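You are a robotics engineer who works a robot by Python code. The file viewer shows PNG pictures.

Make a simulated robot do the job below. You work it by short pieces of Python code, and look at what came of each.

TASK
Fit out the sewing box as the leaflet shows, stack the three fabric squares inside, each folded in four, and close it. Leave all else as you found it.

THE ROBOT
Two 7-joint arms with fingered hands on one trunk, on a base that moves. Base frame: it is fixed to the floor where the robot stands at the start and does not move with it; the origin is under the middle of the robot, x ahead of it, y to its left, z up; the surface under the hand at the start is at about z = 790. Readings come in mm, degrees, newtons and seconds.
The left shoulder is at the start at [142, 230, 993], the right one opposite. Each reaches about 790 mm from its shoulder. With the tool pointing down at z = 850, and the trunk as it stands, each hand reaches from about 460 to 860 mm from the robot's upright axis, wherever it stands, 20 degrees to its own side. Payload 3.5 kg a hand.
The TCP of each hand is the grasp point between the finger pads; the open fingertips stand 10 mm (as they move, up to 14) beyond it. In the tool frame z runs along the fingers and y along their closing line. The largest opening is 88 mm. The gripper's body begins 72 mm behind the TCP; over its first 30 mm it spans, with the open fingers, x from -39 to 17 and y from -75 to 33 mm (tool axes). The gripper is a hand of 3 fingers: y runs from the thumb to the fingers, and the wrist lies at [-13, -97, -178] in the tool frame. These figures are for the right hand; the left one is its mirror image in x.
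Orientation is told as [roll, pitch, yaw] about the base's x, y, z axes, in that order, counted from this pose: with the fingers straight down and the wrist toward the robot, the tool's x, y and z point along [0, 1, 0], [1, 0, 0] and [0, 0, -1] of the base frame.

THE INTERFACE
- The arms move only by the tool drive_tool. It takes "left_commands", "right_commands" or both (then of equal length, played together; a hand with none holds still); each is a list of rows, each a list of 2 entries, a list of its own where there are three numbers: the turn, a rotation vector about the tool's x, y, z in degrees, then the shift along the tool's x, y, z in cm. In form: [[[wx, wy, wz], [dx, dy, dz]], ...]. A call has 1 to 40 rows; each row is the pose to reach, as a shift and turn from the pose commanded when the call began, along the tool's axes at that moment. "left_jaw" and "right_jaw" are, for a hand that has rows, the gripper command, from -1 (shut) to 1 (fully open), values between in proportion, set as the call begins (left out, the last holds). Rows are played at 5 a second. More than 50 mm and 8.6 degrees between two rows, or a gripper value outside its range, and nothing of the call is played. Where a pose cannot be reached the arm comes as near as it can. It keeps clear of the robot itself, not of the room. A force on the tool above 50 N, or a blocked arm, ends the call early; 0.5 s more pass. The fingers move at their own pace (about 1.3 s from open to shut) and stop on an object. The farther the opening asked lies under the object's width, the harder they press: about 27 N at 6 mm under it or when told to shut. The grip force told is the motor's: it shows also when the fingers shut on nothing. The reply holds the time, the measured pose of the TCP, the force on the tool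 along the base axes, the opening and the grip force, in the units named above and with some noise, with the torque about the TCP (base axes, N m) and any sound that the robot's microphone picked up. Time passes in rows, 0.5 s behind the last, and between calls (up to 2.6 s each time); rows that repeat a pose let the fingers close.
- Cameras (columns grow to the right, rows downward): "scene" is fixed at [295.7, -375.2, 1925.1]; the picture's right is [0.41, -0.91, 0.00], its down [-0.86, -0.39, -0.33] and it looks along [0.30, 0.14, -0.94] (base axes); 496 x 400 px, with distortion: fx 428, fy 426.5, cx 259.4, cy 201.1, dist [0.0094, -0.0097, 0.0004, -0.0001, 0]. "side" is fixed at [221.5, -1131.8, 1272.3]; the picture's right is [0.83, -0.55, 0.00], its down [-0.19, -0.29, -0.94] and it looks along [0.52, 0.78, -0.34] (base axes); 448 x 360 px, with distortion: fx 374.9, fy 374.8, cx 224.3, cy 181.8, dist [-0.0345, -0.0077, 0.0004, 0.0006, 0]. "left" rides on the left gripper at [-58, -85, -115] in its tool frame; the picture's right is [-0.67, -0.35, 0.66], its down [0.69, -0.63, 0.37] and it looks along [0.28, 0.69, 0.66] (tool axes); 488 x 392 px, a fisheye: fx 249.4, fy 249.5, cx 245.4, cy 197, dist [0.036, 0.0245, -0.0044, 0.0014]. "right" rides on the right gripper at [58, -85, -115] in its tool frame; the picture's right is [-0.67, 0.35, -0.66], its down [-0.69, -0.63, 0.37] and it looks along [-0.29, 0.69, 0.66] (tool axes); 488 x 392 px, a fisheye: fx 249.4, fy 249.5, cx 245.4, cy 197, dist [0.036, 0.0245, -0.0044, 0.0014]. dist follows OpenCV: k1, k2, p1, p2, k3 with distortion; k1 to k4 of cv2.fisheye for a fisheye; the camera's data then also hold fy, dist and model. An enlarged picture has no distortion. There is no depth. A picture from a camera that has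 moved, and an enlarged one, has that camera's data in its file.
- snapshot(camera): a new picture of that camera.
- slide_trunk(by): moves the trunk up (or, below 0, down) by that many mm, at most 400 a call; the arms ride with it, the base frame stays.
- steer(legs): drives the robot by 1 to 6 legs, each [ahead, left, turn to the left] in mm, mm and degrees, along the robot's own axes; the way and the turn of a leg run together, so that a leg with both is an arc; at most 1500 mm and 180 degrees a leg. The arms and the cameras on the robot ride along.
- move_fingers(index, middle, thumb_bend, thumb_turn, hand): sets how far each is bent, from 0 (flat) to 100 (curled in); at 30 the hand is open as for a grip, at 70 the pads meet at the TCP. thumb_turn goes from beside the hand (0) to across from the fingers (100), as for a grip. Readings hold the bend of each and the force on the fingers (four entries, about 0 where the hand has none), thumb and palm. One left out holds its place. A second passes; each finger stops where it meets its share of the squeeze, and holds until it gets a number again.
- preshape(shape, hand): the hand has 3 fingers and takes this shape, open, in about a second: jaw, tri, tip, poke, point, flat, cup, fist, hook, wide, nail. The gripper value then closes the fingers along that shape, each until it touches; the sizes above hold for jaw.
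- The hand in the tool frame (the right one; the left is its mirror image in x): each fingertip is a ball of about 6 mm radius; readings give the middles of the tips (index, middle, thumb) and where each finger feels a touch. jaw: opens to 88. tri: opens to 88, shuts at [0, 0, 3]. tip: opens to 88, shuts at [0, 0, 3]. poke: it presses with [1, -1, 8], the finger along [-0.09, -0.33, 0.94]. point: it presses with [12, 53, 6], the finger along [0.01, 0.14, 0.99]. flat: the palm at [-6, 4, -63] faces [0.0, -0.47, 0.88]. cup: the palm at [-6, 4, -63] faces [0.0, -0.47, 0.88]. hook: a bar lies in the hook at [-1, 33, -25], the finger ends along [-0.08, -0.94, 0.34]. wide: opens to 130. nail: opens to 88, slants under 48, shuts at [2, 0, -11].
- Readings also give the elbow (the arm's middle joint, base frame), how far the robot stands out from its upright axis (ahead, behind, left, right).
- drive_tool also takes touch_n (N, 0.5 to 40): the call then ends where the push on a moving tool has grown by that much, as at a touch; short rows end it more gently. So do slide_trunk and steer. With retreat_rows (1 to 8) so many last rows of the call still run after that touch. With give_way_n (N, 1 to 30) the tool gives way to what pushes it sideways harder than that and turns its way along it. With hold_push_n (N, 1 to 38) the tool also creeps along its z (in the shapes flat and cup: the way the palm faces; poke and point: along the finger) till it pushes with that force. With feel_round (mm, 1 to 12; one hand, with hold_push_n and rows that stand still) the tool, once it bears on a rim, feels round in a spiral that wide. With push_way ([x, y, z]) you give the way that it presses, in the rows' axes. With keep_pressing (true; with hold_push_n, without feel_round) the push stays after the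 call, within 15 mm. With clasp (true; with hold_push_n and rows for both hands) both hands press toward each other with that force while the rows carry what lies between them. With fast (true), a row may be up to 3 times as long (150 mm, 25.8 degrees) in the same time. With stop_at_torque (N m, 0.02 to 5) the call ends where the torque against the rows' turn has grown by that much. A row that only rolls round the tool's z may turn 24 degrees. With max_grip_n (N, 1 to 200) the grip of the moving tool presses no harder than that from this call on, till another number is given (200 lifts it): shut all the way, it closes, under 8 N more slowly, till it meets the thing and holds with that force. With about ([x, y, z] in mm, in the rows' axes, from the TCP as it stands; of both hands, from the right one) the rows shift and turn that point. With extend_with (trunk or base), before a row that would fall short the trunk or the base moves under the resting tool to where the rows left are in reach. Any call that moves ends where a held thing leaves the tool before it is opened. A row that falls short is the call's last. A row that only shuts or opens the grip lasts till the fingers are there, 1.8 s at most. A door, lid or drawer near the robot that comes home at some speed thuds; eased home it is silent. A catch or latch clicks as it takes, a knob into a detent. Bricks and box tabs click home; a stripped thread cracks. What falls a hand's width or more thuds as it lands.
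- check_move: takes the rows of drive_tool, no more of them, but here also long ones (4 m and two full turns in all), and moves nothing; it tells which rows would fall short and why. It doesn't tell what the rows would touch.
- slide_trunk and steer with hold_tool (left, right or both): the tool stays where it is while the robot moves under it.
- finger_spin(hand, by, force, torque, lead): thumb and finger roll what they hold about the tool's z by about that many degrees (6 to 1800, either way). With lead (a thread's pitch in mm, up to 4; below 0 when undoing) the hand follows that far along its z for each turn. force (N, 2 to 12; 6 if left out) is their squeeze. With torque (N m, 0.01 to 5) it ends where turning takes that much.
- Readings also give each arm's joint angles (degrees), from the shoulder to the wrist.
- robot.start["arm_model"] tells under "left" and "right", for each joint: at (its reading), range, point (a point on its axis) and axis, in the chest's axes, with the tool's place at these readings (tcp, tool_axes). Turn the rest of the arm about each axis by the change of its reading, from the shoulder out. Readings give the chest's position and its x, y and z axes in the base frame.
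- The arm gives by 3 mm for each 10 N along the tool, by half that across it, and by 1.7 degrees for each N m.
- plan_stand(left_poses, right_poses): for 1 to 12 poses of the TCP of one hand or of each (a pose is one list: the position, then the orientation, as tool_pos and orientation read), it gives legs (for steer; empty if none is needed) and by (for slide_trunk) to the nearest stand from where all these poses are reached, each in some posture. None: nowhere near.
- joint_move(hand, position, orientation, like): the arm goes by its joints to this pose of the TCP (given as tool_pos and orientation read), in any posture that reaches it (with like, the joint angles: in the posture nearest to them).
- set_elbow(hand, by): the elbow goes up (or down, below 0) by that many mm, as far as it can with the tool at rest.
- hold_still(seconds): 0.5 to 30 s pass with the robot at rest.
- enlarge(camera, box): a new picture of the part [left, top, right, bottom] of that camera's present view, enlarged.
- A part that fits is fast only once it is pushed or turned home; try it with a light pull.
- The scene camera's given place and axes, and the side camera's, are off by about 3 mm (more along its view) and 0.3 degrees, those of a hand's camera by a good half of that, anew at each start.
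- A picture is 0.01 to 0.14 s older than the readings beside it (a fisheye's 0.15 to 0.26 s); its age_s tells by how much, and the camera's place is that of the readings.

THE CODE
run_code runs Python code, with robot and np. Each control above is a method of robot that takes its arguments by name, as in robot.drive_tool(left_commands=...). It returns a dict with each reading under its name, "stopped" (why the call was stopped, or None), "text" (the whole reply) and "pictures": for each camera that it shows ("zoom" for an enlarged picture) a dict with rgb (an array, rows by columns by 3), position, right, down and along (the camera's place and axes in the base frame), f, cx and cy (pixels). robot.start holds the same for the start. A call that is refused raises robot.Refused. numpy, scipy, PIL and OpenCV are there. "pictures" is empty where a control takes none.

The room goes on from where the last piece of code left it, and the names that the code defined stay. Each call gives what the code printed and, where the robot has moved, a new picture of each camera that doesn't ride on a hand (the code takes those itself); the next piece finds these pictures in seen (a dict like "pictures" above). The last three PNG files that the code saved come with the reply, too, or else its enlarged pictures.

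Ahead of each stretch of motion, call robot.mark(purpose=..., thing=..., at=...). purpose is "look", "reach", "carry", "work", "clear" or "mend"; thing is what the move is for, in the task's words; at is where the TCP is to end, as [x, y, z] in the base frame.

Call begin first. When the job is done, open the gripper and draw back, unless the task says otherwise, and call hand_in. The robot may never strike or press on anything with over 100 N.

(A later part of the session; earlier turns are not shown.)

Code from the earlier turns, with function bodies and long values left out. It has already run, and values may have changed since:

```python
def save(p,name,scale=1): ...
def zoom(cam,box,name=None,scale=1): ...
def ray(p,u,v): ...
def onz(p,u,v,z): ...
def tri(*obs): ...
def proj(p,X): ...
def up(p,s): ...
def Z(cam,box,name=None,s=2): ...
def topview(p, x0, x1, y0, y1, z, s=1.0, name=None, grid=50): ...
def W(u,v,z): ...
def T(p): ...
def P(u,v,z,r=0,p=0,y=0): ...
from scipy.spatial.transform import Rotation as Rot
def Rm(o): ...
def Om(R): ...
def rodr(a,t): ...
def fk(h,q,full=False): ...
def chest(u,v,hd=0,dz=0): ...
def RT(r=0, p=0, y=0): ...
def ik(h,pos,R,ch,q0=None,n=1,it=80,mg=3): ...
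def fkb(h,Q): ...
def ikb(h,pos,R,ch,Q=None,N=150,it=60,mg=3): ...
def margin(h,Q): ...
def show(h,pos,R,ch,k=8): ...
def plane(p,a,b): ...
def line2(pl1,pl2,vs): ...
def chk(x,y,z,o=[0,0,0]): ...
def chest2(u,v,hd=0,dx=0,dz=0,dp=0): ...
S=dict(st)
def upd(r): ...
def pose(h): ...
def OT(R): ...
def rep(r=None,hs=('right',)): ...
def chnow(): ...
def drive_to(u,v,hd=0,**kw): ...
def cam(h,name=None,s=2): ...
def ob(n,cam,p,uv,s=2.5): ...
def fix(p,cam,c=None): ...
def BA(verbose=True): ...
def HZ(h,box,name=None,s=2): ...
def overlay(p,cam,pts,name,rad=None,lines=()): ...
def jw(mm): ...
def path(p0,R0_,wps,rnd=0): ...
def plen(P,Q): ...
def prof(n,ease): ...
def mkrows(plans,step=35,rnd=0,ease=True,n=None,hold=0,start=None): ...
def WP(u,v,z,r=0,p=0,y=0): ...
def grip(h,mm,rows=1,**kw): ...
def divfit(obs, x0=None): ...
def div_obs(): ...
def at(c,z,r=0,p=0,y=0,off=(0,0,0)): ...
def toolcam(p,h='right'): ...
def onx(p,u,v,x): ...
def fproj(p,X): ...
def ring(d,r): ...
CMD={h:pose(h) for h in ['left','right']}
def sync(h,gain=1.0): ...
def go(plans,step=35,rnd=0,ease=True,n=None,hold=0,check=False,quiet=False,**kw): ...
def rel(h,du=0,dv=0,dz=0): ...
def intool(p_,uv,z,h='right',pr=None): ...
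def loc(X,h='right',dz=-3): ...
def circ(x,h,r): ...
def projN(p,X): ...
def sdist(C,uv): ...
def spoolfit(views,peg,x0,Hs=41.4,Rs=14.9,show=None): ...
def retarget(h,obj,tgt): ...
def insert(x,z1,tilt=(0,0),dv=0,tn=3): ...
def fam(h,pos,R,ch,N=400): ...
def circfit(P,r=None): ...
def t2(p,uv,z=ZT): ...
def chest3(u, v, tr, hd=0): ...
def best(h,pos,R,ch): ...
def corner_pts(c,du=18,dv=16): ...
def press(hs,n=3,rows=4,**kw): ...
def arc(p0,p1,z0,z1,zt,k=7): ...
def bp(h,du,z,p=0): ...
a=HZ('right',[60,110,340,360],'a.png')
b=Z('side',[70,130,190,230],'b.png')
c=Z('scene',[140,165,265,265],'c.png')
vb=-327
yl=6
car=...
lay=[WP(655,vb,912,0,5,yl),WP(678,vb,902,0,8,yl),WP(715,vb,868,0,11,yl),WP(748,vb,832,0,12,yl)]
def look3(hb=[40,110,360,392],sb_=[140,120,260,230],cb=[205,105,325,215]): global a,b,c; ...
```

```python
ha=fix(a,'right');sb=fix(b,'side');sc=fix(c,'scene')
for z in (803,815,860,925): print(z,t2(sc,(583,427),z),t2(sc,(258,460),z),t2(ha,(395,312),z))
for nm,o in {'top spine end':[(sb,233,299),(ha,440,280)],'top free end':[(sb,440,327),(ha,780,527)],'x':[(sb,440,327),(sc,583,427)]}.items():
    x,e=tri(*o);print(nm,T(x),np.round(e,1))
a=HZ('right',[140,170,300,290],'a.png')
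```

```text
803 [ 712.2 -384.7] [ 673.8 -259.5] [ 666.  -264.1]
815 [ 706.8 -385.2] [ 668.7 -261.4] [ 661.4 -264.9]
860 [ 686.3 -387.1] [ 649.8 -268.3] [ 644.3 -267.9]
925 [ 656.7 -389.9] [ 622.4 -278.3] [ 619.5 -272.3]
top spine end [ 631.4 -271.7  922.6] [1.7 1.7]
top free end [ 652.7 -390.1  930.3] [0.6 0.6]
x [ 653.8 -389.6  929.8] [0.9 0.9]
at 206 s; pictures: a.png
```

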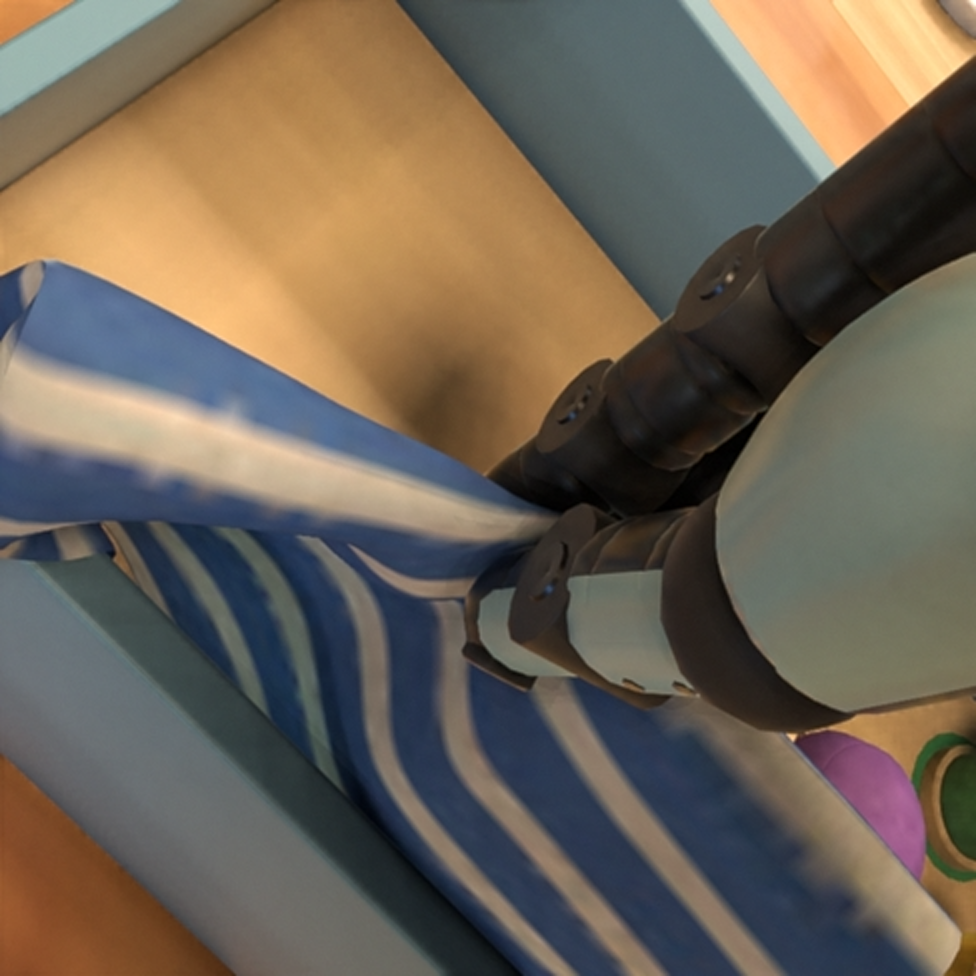

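```python
ha=fix(a,'right')
St={915:[(760,975),(550,690),(420,588),(350,545)],894:[(680,975),(460,760),(450,610)],874:[(560,975),(395,800),(375,660),(310,540)],855:[(335,785),(300,650),(230,530)],834:[(265,710),(240,650),(165,530)],813:[(165,615),(115,530)]}
for z,L in St.items(): print(z,[tuple(t2(ha,uv,z).round()) for uv in L])
print('flap edge at rim',t2(ha,(105,540),862),t2(sb,(280,415),862), T(tri((ha,105,535),(sb,280,415))[0]))
b=Z('side',[160,160,210,200],'b.png')
c=Z('scene',[222,150,262,182],'c.png')
```

```text
915 [(np.float64(641.0), np.float64(-380.0)), (np.float64(646.0), np.float64(-340.0)), (np.float64(643.0), np.float64(-321.0)), (np.float64(641.0), np.float64(-313.0))]
894 [(np.float64(644.0), np.float64(-386.0)), (np.float64(643.0), np.float64(-345.0)), (np.float64(655.0), np.float64(-333.0))]
874 [(np.float64(641.0), np.float64(-383.0)), (np.float64(642.0), np.float64(-349.0)), (np.float64(653.0), np.float64(-336.0)), (np.float64(658.0), np.float64(-319.0))]
855 [(np.float64(645.0), np.float64(-349.0)), (np.float64(655.0), np.float64(-332.0)), (np.float64(660.0), np.float64(-313.0))]
834 [(np.float64(654.0), np.float64(-340.0)), (np.float64(658.0), np.float64(-331.0)), (np.float64(662.0), np.float64(-310.0))]
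813 [(np.float64(661.0), np.float64(-323.0)), (np.float64(665.0), np.float64(-307.0))]
flap edge at rim [ 644.2 -301.3] [ 646.1 -281.6] [ 637.7 -297.9  870.3]
at 206 s; pictures: b.png, c.png
```

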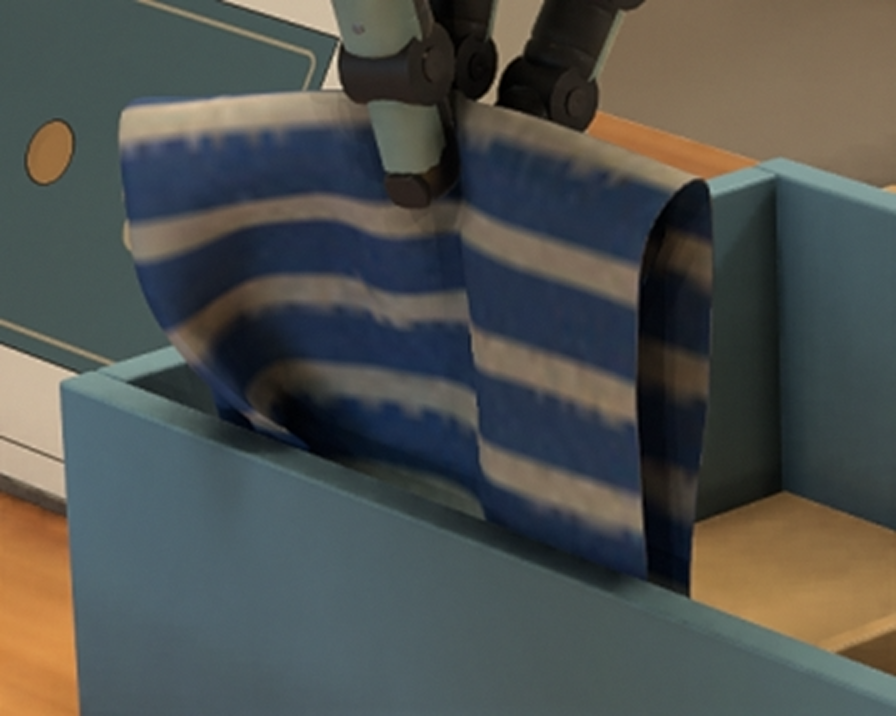

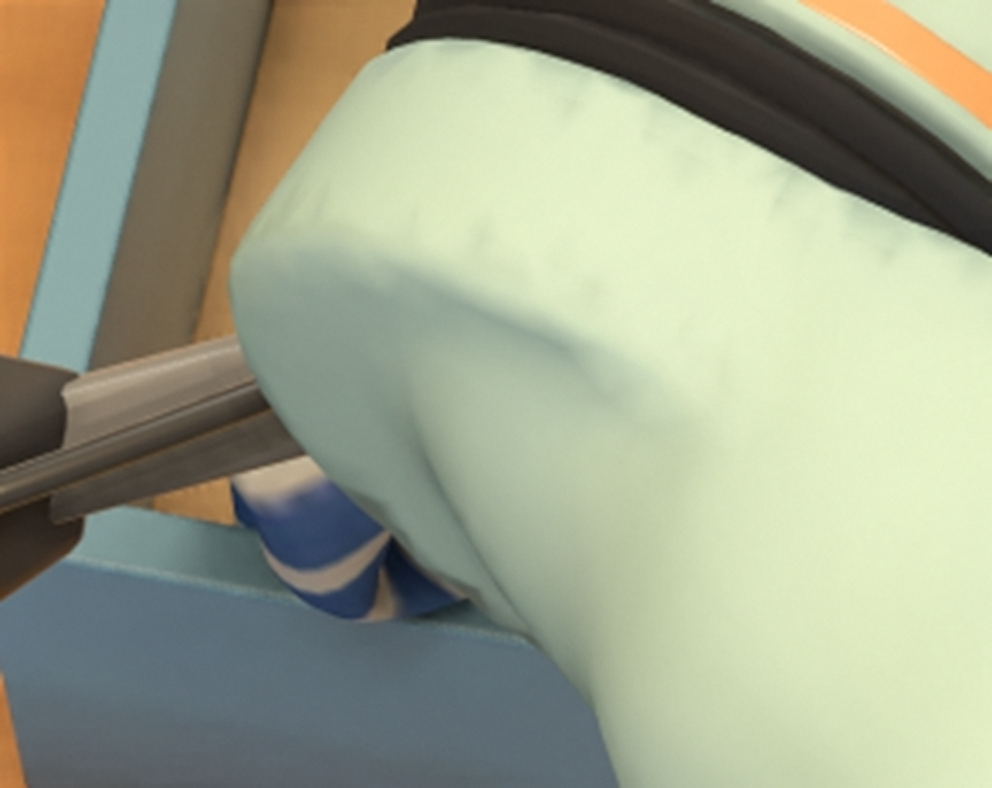

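```python
lay=[WP(670,vb,914,0,6,yl),WP(692,vb,902,0,8,yl),WP(721,vb,872,0,11,yl),WP(752,vb,835,0,12,yl)]
r=go({'right':lay},step=13,rnd=8)
look3(hb=[60,130,340,380])
```

```text
right T [ 752.5 -326.8  835.9] o [ 0.  11.9  6.2] F [-0.1 -0.4  0.1] w 0.0 g 7.8 q [ 93.  44. -89.  41. 115. -62.  28.]
t 209.9 stopped: None
  | right joints allow a turn about the tool's z of: [50.0, -20.0]
at 210 s; pictures: scene, side, a.png, b.png, c.png
```

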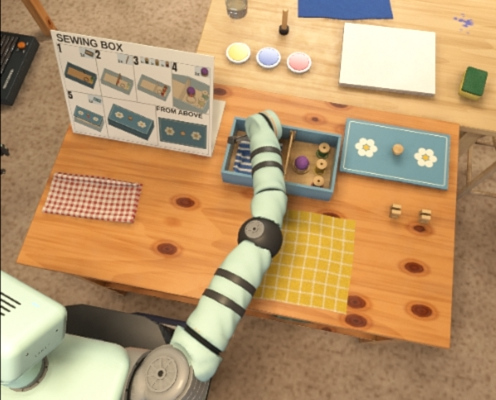

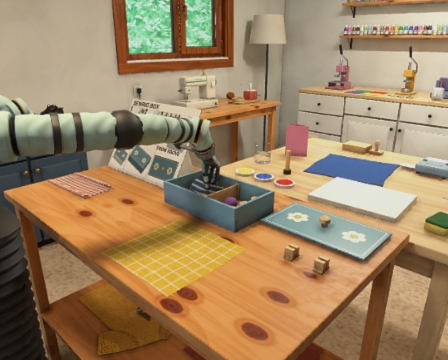

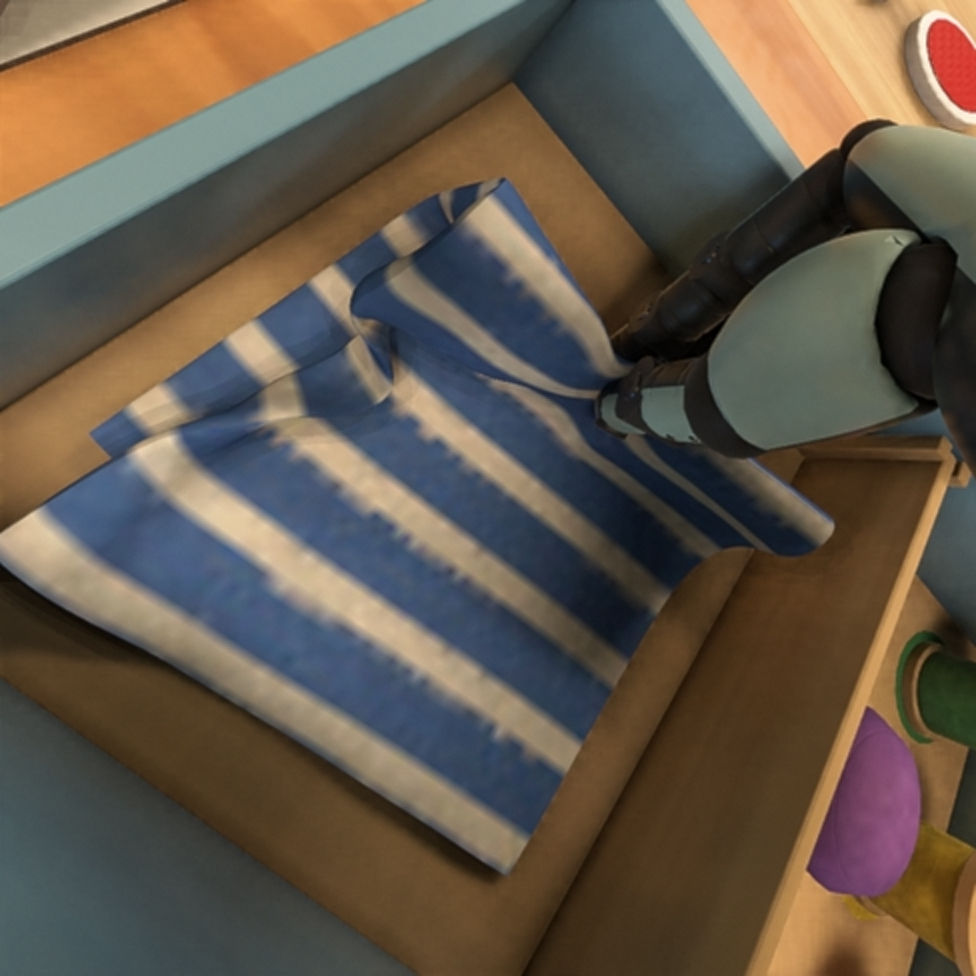

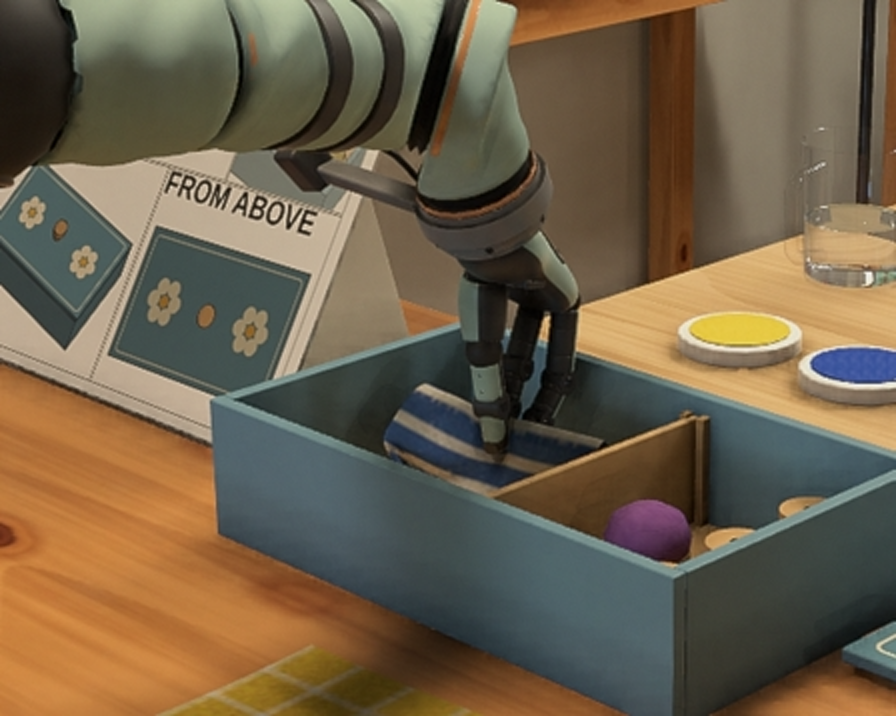

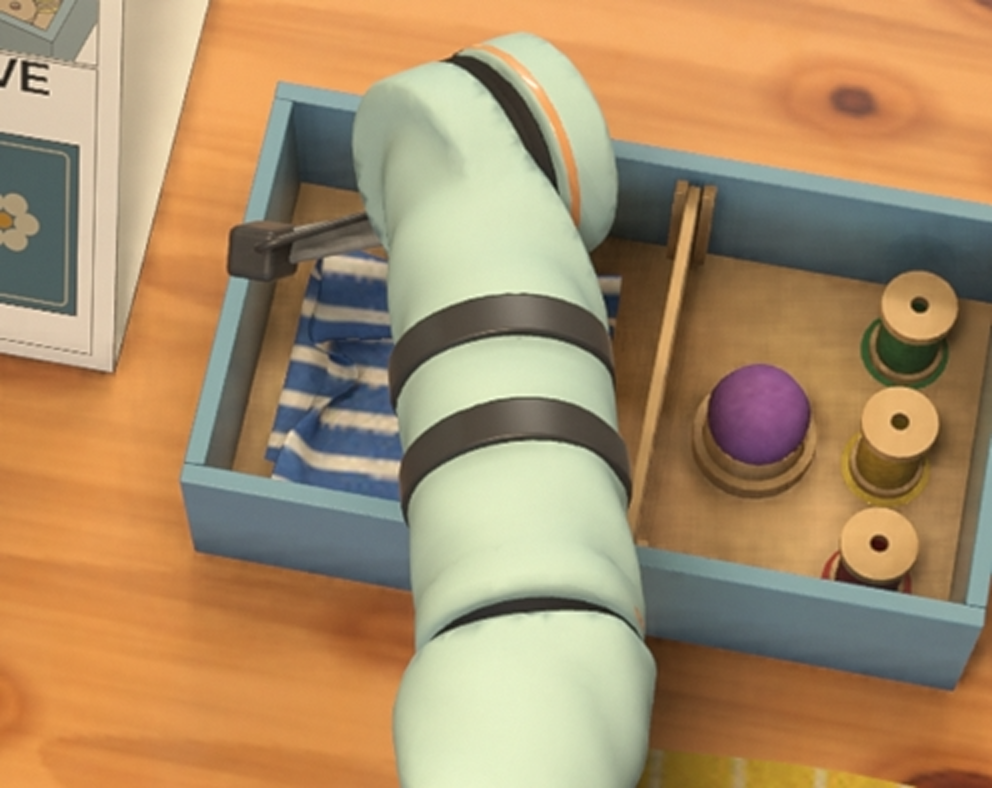

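```python
robot.mark(purpose="clear",thing="blue fabric square",at=W(740,vb,900).tolist())
def seq(h,wps,**kw):
    p_,R_=CMD[h]
    rows=[[Rot.from_matrix(R_.T@R).as_rotvec(degrees=True).tolist(),(R_.T@(p-p_)/10).tolist()] for p,R in wps]
    r=upd(robot.drive_tool(**{h+'_commands':rows},**kw));CMD[h]=(np.array(wps[-1][0],float),wps[-1][1]);sync(h,1.0 if r['stopped'] else .25);rep(r,(h,));return r
r=seq('right',[WP(752,vb,834,0,9,yl),WP(753,vb,833,0,6,yl),WP(754,vb,834,0,4,yl),WP(756,vb,842,0,2,yl),WP(758,vb,855,0,0,yl),WP(754,vb,872,0,0,yl),WP(746,vb,890,0,0,yl),WP(740,vb,900,0,0,yl)],right_jaw=jw(18))
look3(hb=[80,150,320,350])
```

```text
right T [ 741.2 -325.   900.3] o [ 0.2 -0.1  5.9] F [ 0.2 -1.1 -0.7] w 17.6 g 0.1 q [100.  59. -94.  68. 100. -50.  44.]
t 212.1 stopped: None
  | right joints allow a turn about the tool's z of: [80.0, -50.0]
at 212 s; pictures: scene, side, a.png, b.png, c.png
```

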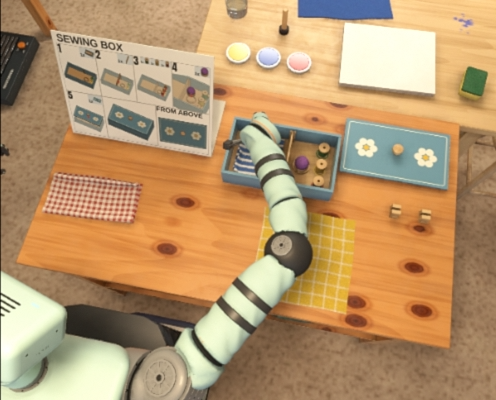

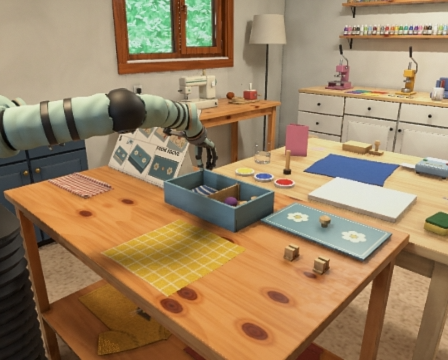

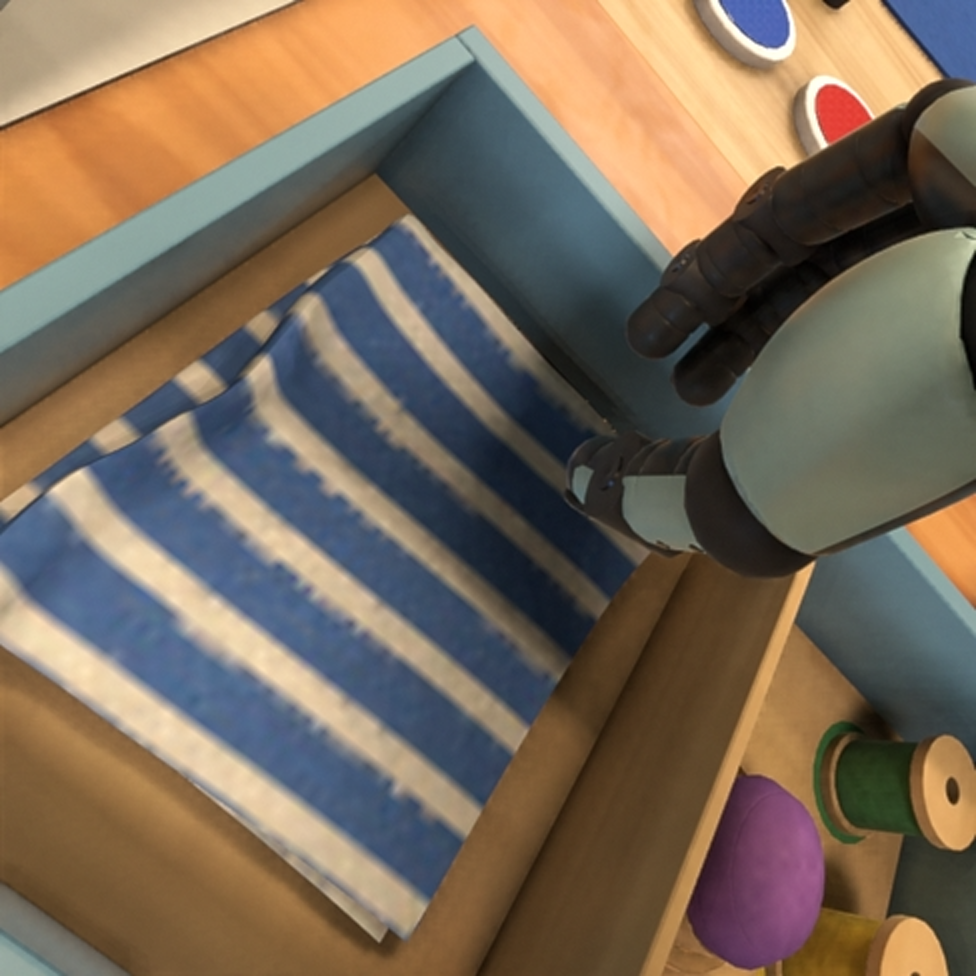

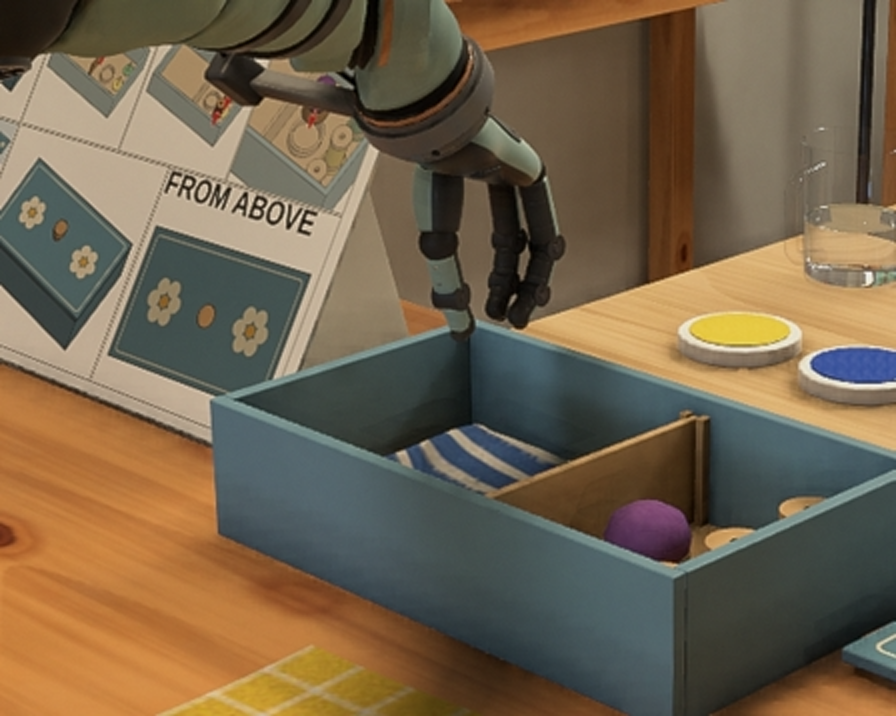

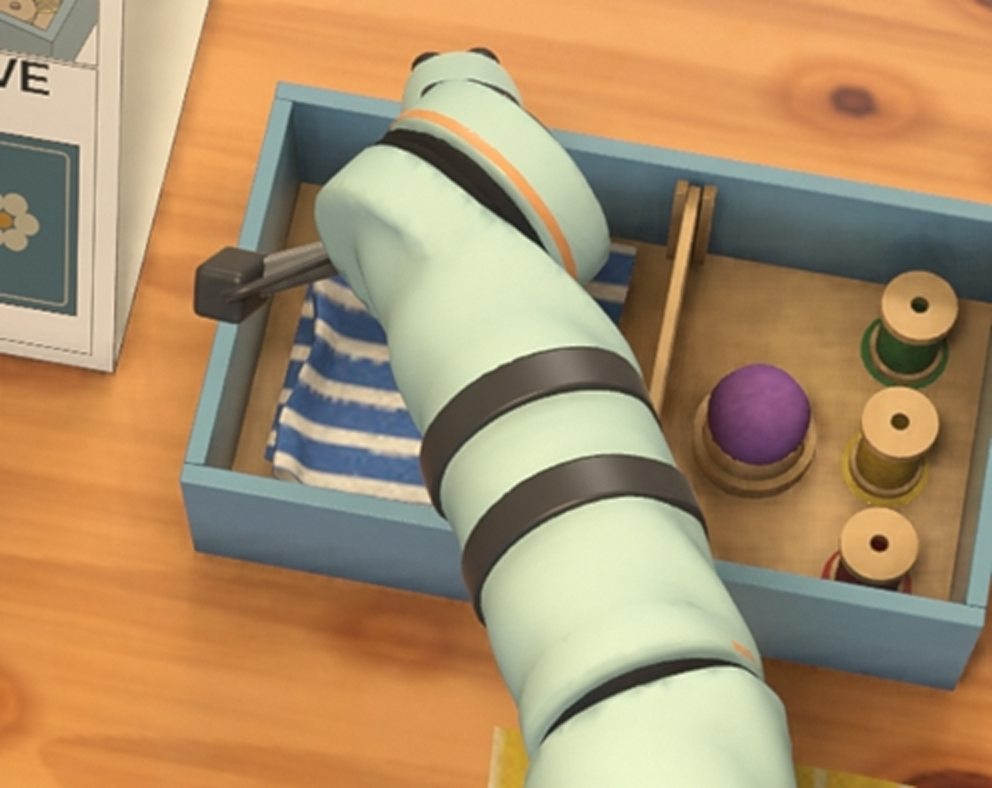

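```python
ha=fix(a,'right');sb=fix(b,'side');sc=fix(c,'scene')
for nm,o in {'left edge':[(sb,437,438),(ha,305,295),(sc,315,283)],'far left':[(sb,477,423),(ha,410,215)]}.items():
    x,e=tri(*o);print(nm,T(x),np.round(e,1))
print('near right',t2(ha,(403,938),804),t2(ha,(383,940),799),'far right',t2(sc,(637,247),806),'near left low',t2(sc,(266,458),803))
a=Z('scene',[35,155,150,240],'a.png')
b=Z('side',[40,160,120,210],'b.png')
```

```text
left edge [ 752.5 -269.   814.7] [5.4 2.3 3.1]
far left [ 789.1 -268.   814.8] [0.1 0.1]
near right [ 669.2 -385.5] [ 667.3 -384.1] far right [ 794.4 -392.5] near left low [ 675.2 -262.5]
at 212 s; pictures: a.png, b.png
```

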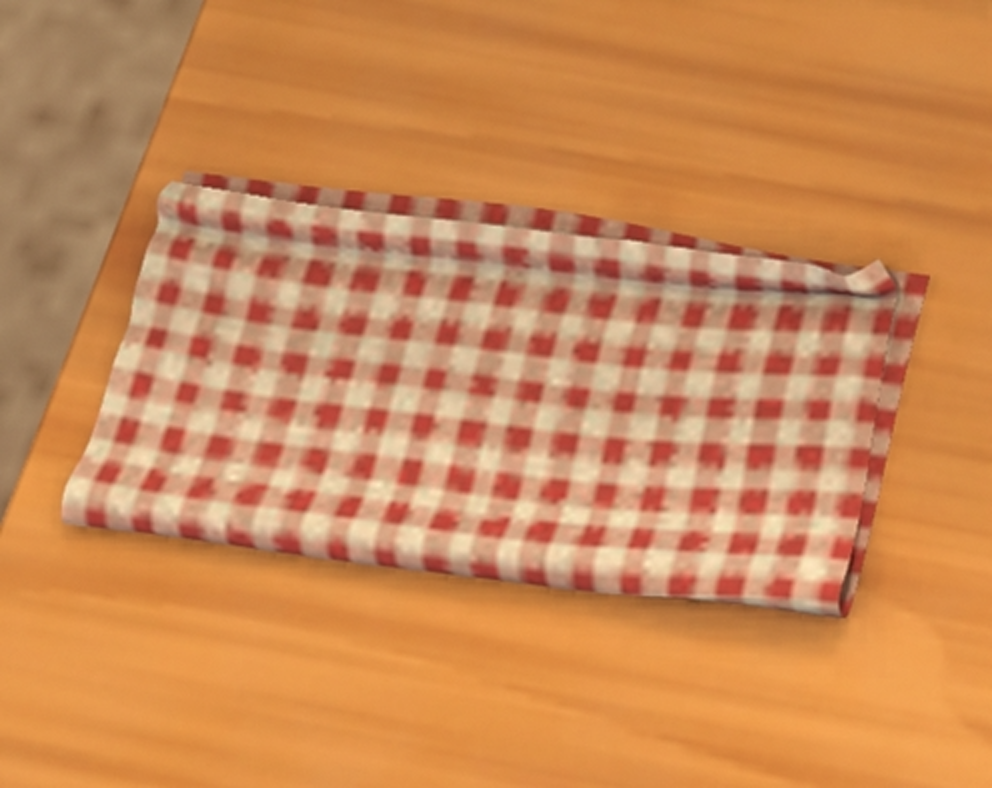

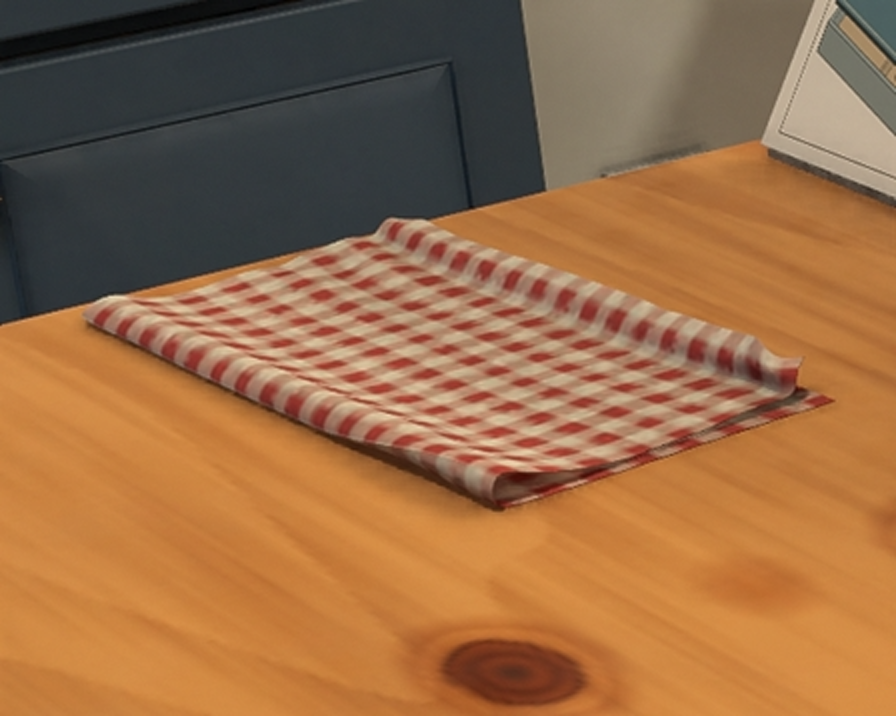

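```python
sa=fix(a,'scene');Pr={}
for nm,uv,z in [('sL',(64,518),797),('sR',(848,612),797),('bR',(930,275),792),('bL',(187,173),792),('tR',(893,285),800),('tL',(160,195),802)]: Pr[nm]=t2(sa,uv,z);print(nm,Pr[nm])
mS=(Pr['sL']+Pr['sR'])/2;mF=(Pr['bL']+Pr['bR']+Pr['tL']+Pr['tR'])/4;print(mS,mF,np.degrees(np.arctan2(*(mF-mS)[::-1])),np.degrees(np.arctan2(*(Pr['sL']-Pr['sR'])[::-1])))
RC=(mS+mF)/2;print(RC);yrc=94
pl={'right':[WP(640,-280,915,0,0,20),WP(540,-30,890,0,0,70),WP(*RC,850,0,0,yrc),WP(*RC,820,0,0,yrc)]}
t=go(pl,step=40,rnd=25,check=True)
```

```text
sL [451.9 229.3]
sR [468.6 -26.7]
bR [586.5 -18.6]
bL [575.6 234.8]
tR [578.1 -10.6]
tL [563.1 234.9]
[460.3 101.3] [575.8 110.1] 4.374055538528653 93.73644142756406
[518.  105.7]
16 rows: every row is in reach
at 212 s; pictures: scene, side
```

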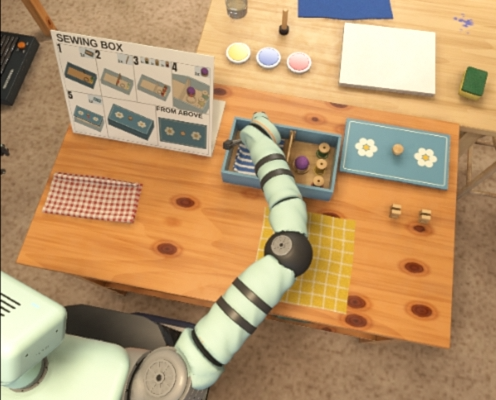

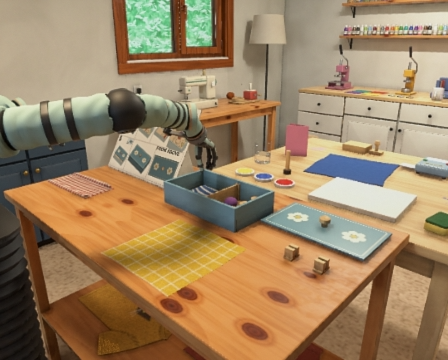

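```python
robot.mark(purpose="reach",thing="red fabric square (second fold)",at=W(*RC,801).tolist())
r=go(pl,step=38,rnd=25,right_jaw=jw(40))
a=HZ('right',[40,90,360,380],'a.png')
c=Z('scene',[215,110,345,205],'c.png')
```

```text
right T [517.4 104.7 818.1] o [-0.2  0.3 93.9] F [-0.3  0.2  0.1] w 39.2 g 0.1 q [ 95.  17. -82.  70. 116. -53. -15.]
t 216.4 stopped: None
  | right joints allow a turn about the tool's z of: [20.0, -40.0]
at 216 s; pictures: scene, side, a.png, c.png
```

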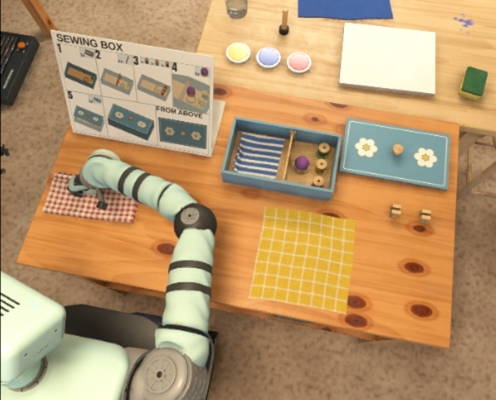

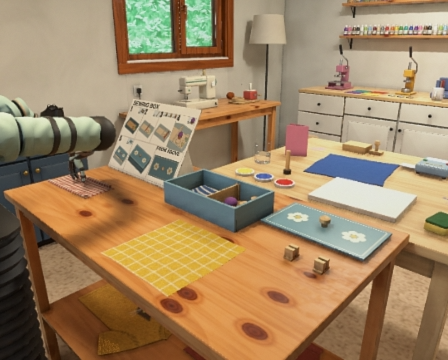

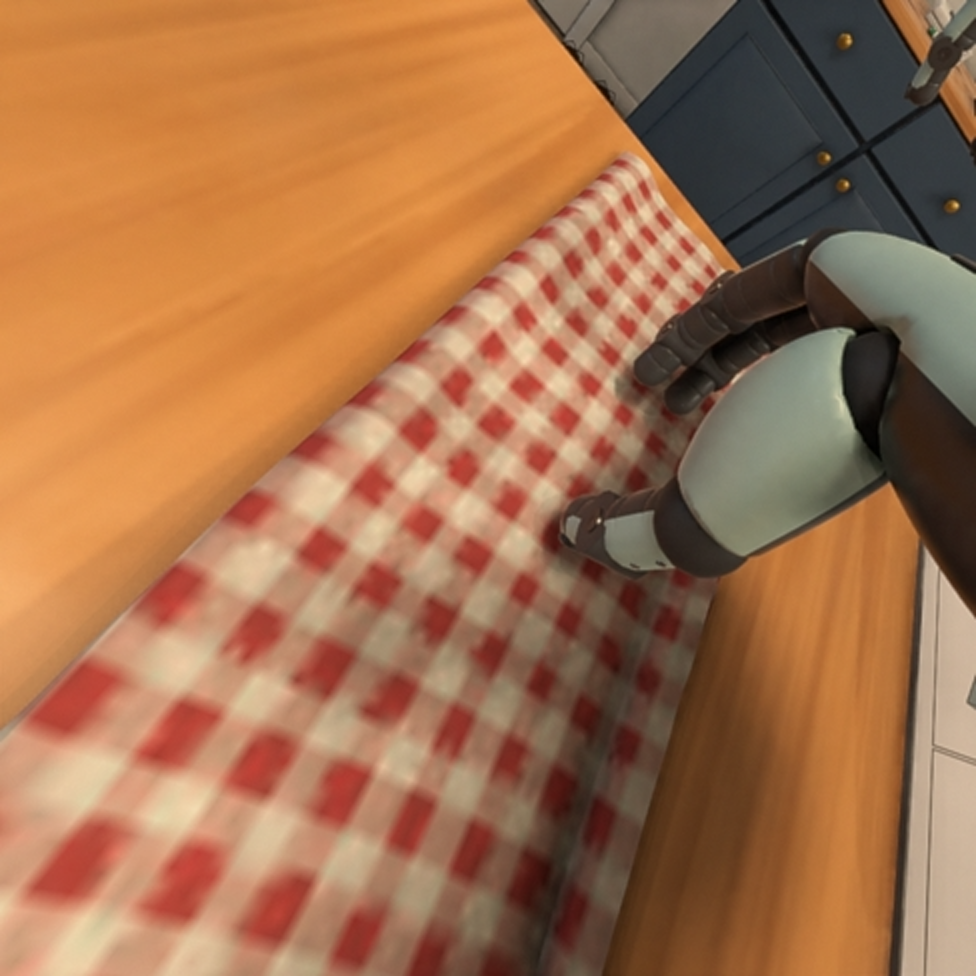

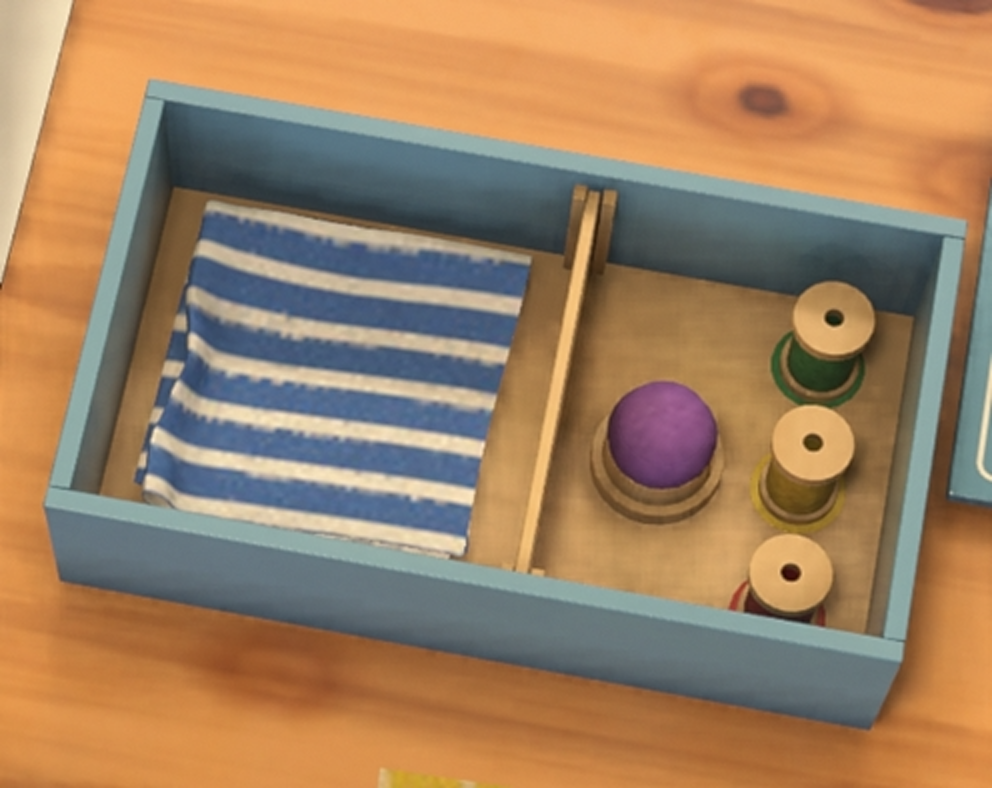

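```python
r=go({'right':[WP(*RC,802.5,0,0,yrc)]},n=3)
r=press(['right'],4,3)
r=press(['right'],4,8,right_jaw=-1,max_grip_n=8)
a=HZ('right',[60,110,340,360],'a.png')
b=Z('side',[40,155,125,215],'b.png')
c=Z('scene',[35,155,150,240],'c.png')
```

```text
right T [517.5 105.9 800.7] o [-0.2  0.3 94. ] F [-0.6 -0.4  2.2] w 39.2 g 0.1 q [ 93.  15. -82.  68. 115. -52. -17.]
t 217.3 stopped: None
  | right joints allow a turn about the tool's z of: [20.0, -40.0]
right T [517.2 105.7 800.4] o [-0.3  0.1 94. ] F [ 0.5 -0.1  3.7] w 39.4 g 0.0 q [ 93.  15. -82.  68. 115. -52. -17.]
t 218.0 stopped: None
  | right joints allow a turn about the tool's z of: [20.0, -40.0]
right [[5.5, 26.4, 2.8], [-8.4, 26.1, 3.1], [0.5, -27.0, 2.9]] [0.1, 0.0, 0.0, 0.0, 0.0, 0.1]
right T [517.7 106.3 803.2] o [-0.3  0.2 94. ] F [-0.1  0.9  5.6] w 0.0 g 7.5 q [ 93.  15. -82.  68. 115. -52. -17.]
t 220.1 stopped: None
  | right joints allow a turn about the tool's z of: [20.0, -40.0]
right [[6.3, 3.9, 5.0], [-9.3, 3.4, 4.7], [0.0, -8.8, 4.6]] [0.0, 0.0, 0.1, 0.0, 0.1, 0.0]
at 220 s; pictures: scene, side, a.png, b.png, c.png
```

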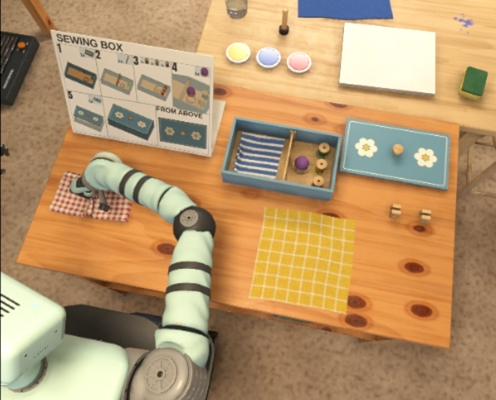

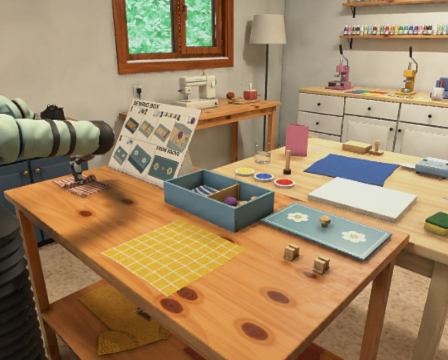

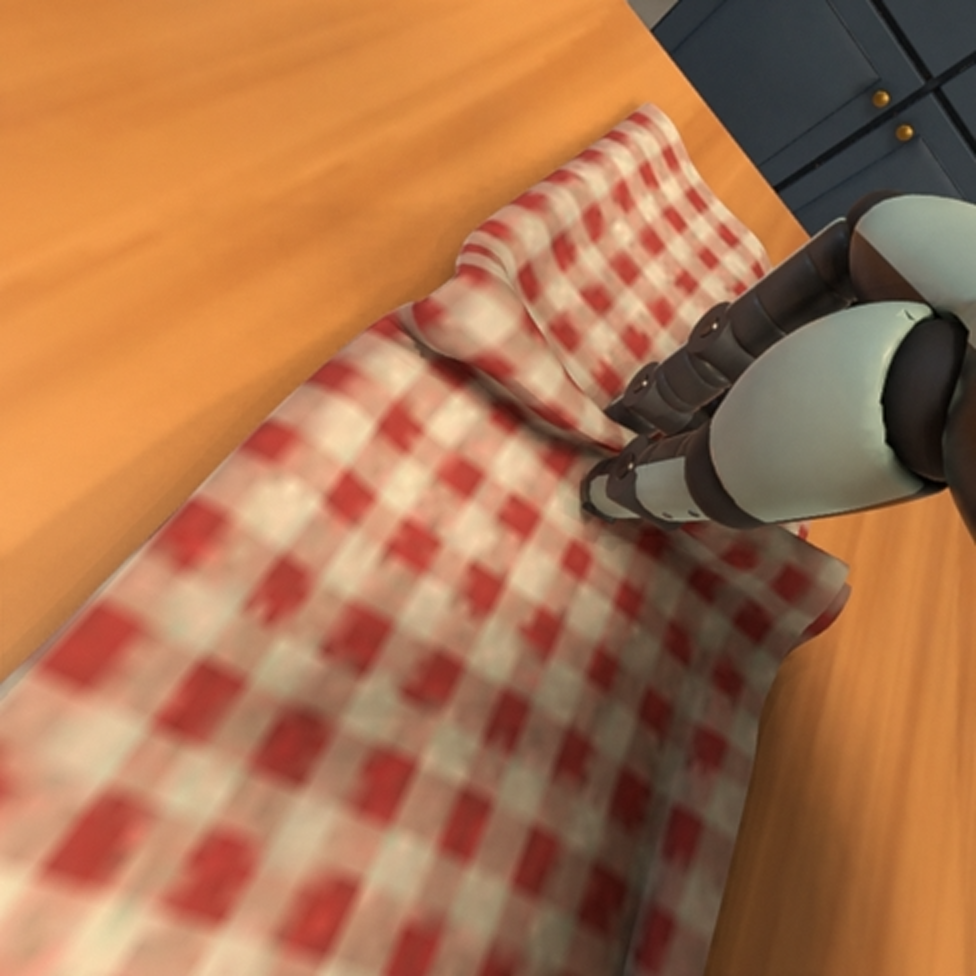

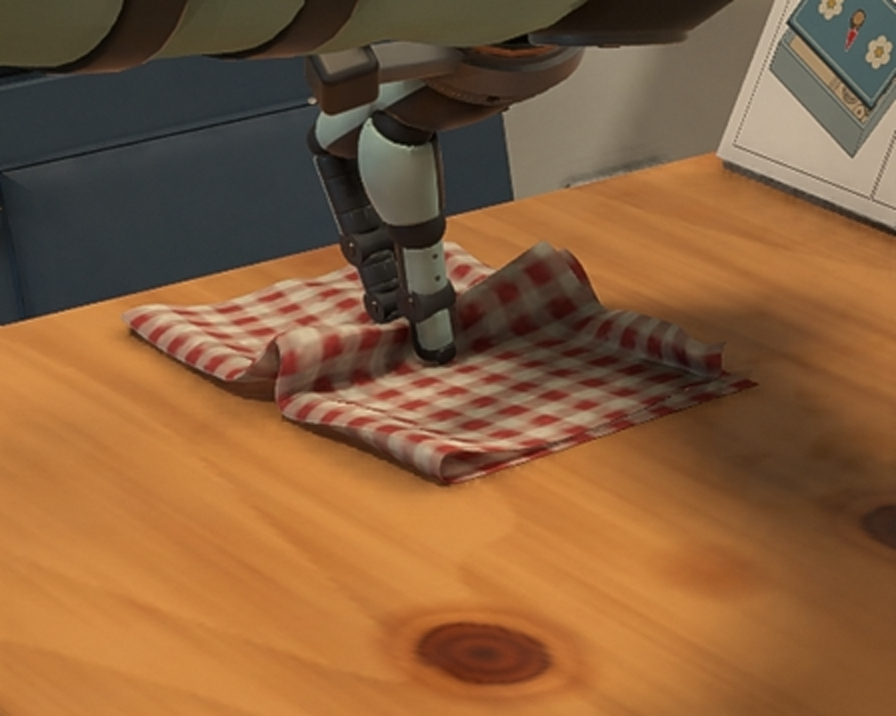

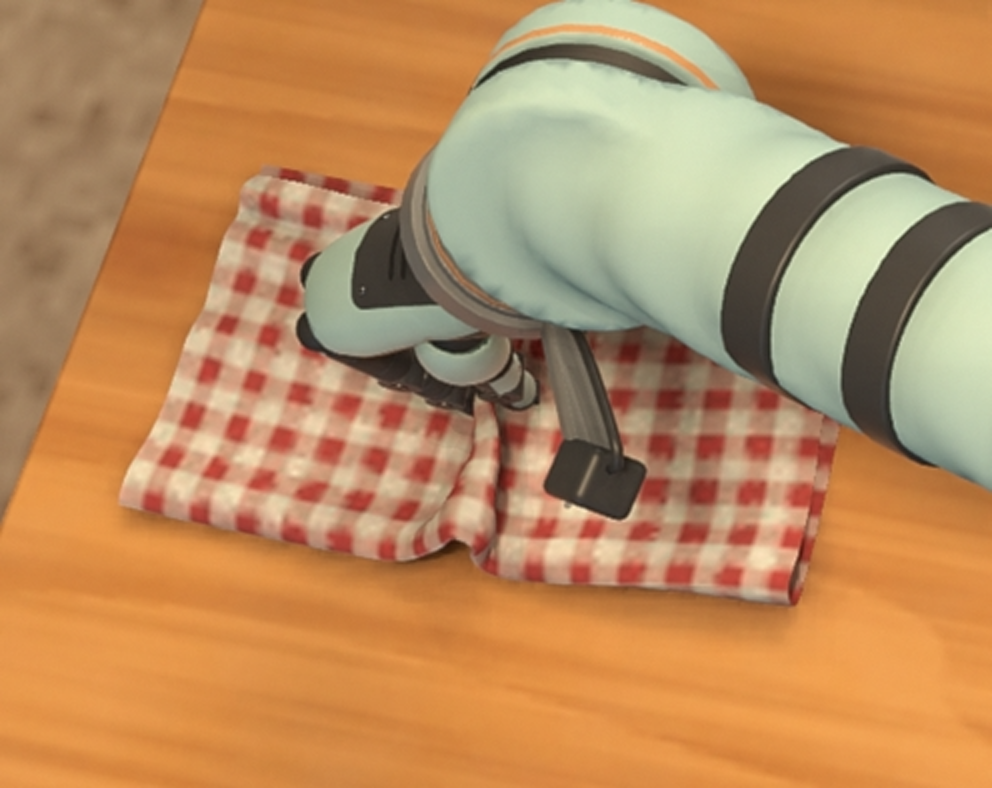

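```python
robot.mark(purpose="work",thing="red fabric square (second fold)",at=W(*RC,940).tolist())
r=go({'right':[WP(*RC,940,0,0,yrc)]},step=16)
print(S['right_fingertips'])
a=HZ('right',[60,110,340,360],'a.png')
b=Z('side',[35,115,135,205],'b.png')
c=Z('scene',[25,140,140,235],'c.png')
```

```text
right T [518.7 105.8 935.1] o [ 0.2 -0.1 93.9] F [0.4 0.5 0.1] w 0.0 g 8.2 q [105.  21. -76.  73. 126. -63.  -8.]
t 223.0 stopped: None
  | right joints allow a turn about the tool's z of: [80.0, -50.0]
[[6.3, 3.9, 5.0], [-9.7, 4.6, 5.5], [0.0, -7.9, 4.2]]
at 224 s; pictures: scene, side, a.png, b.png, c.png
```

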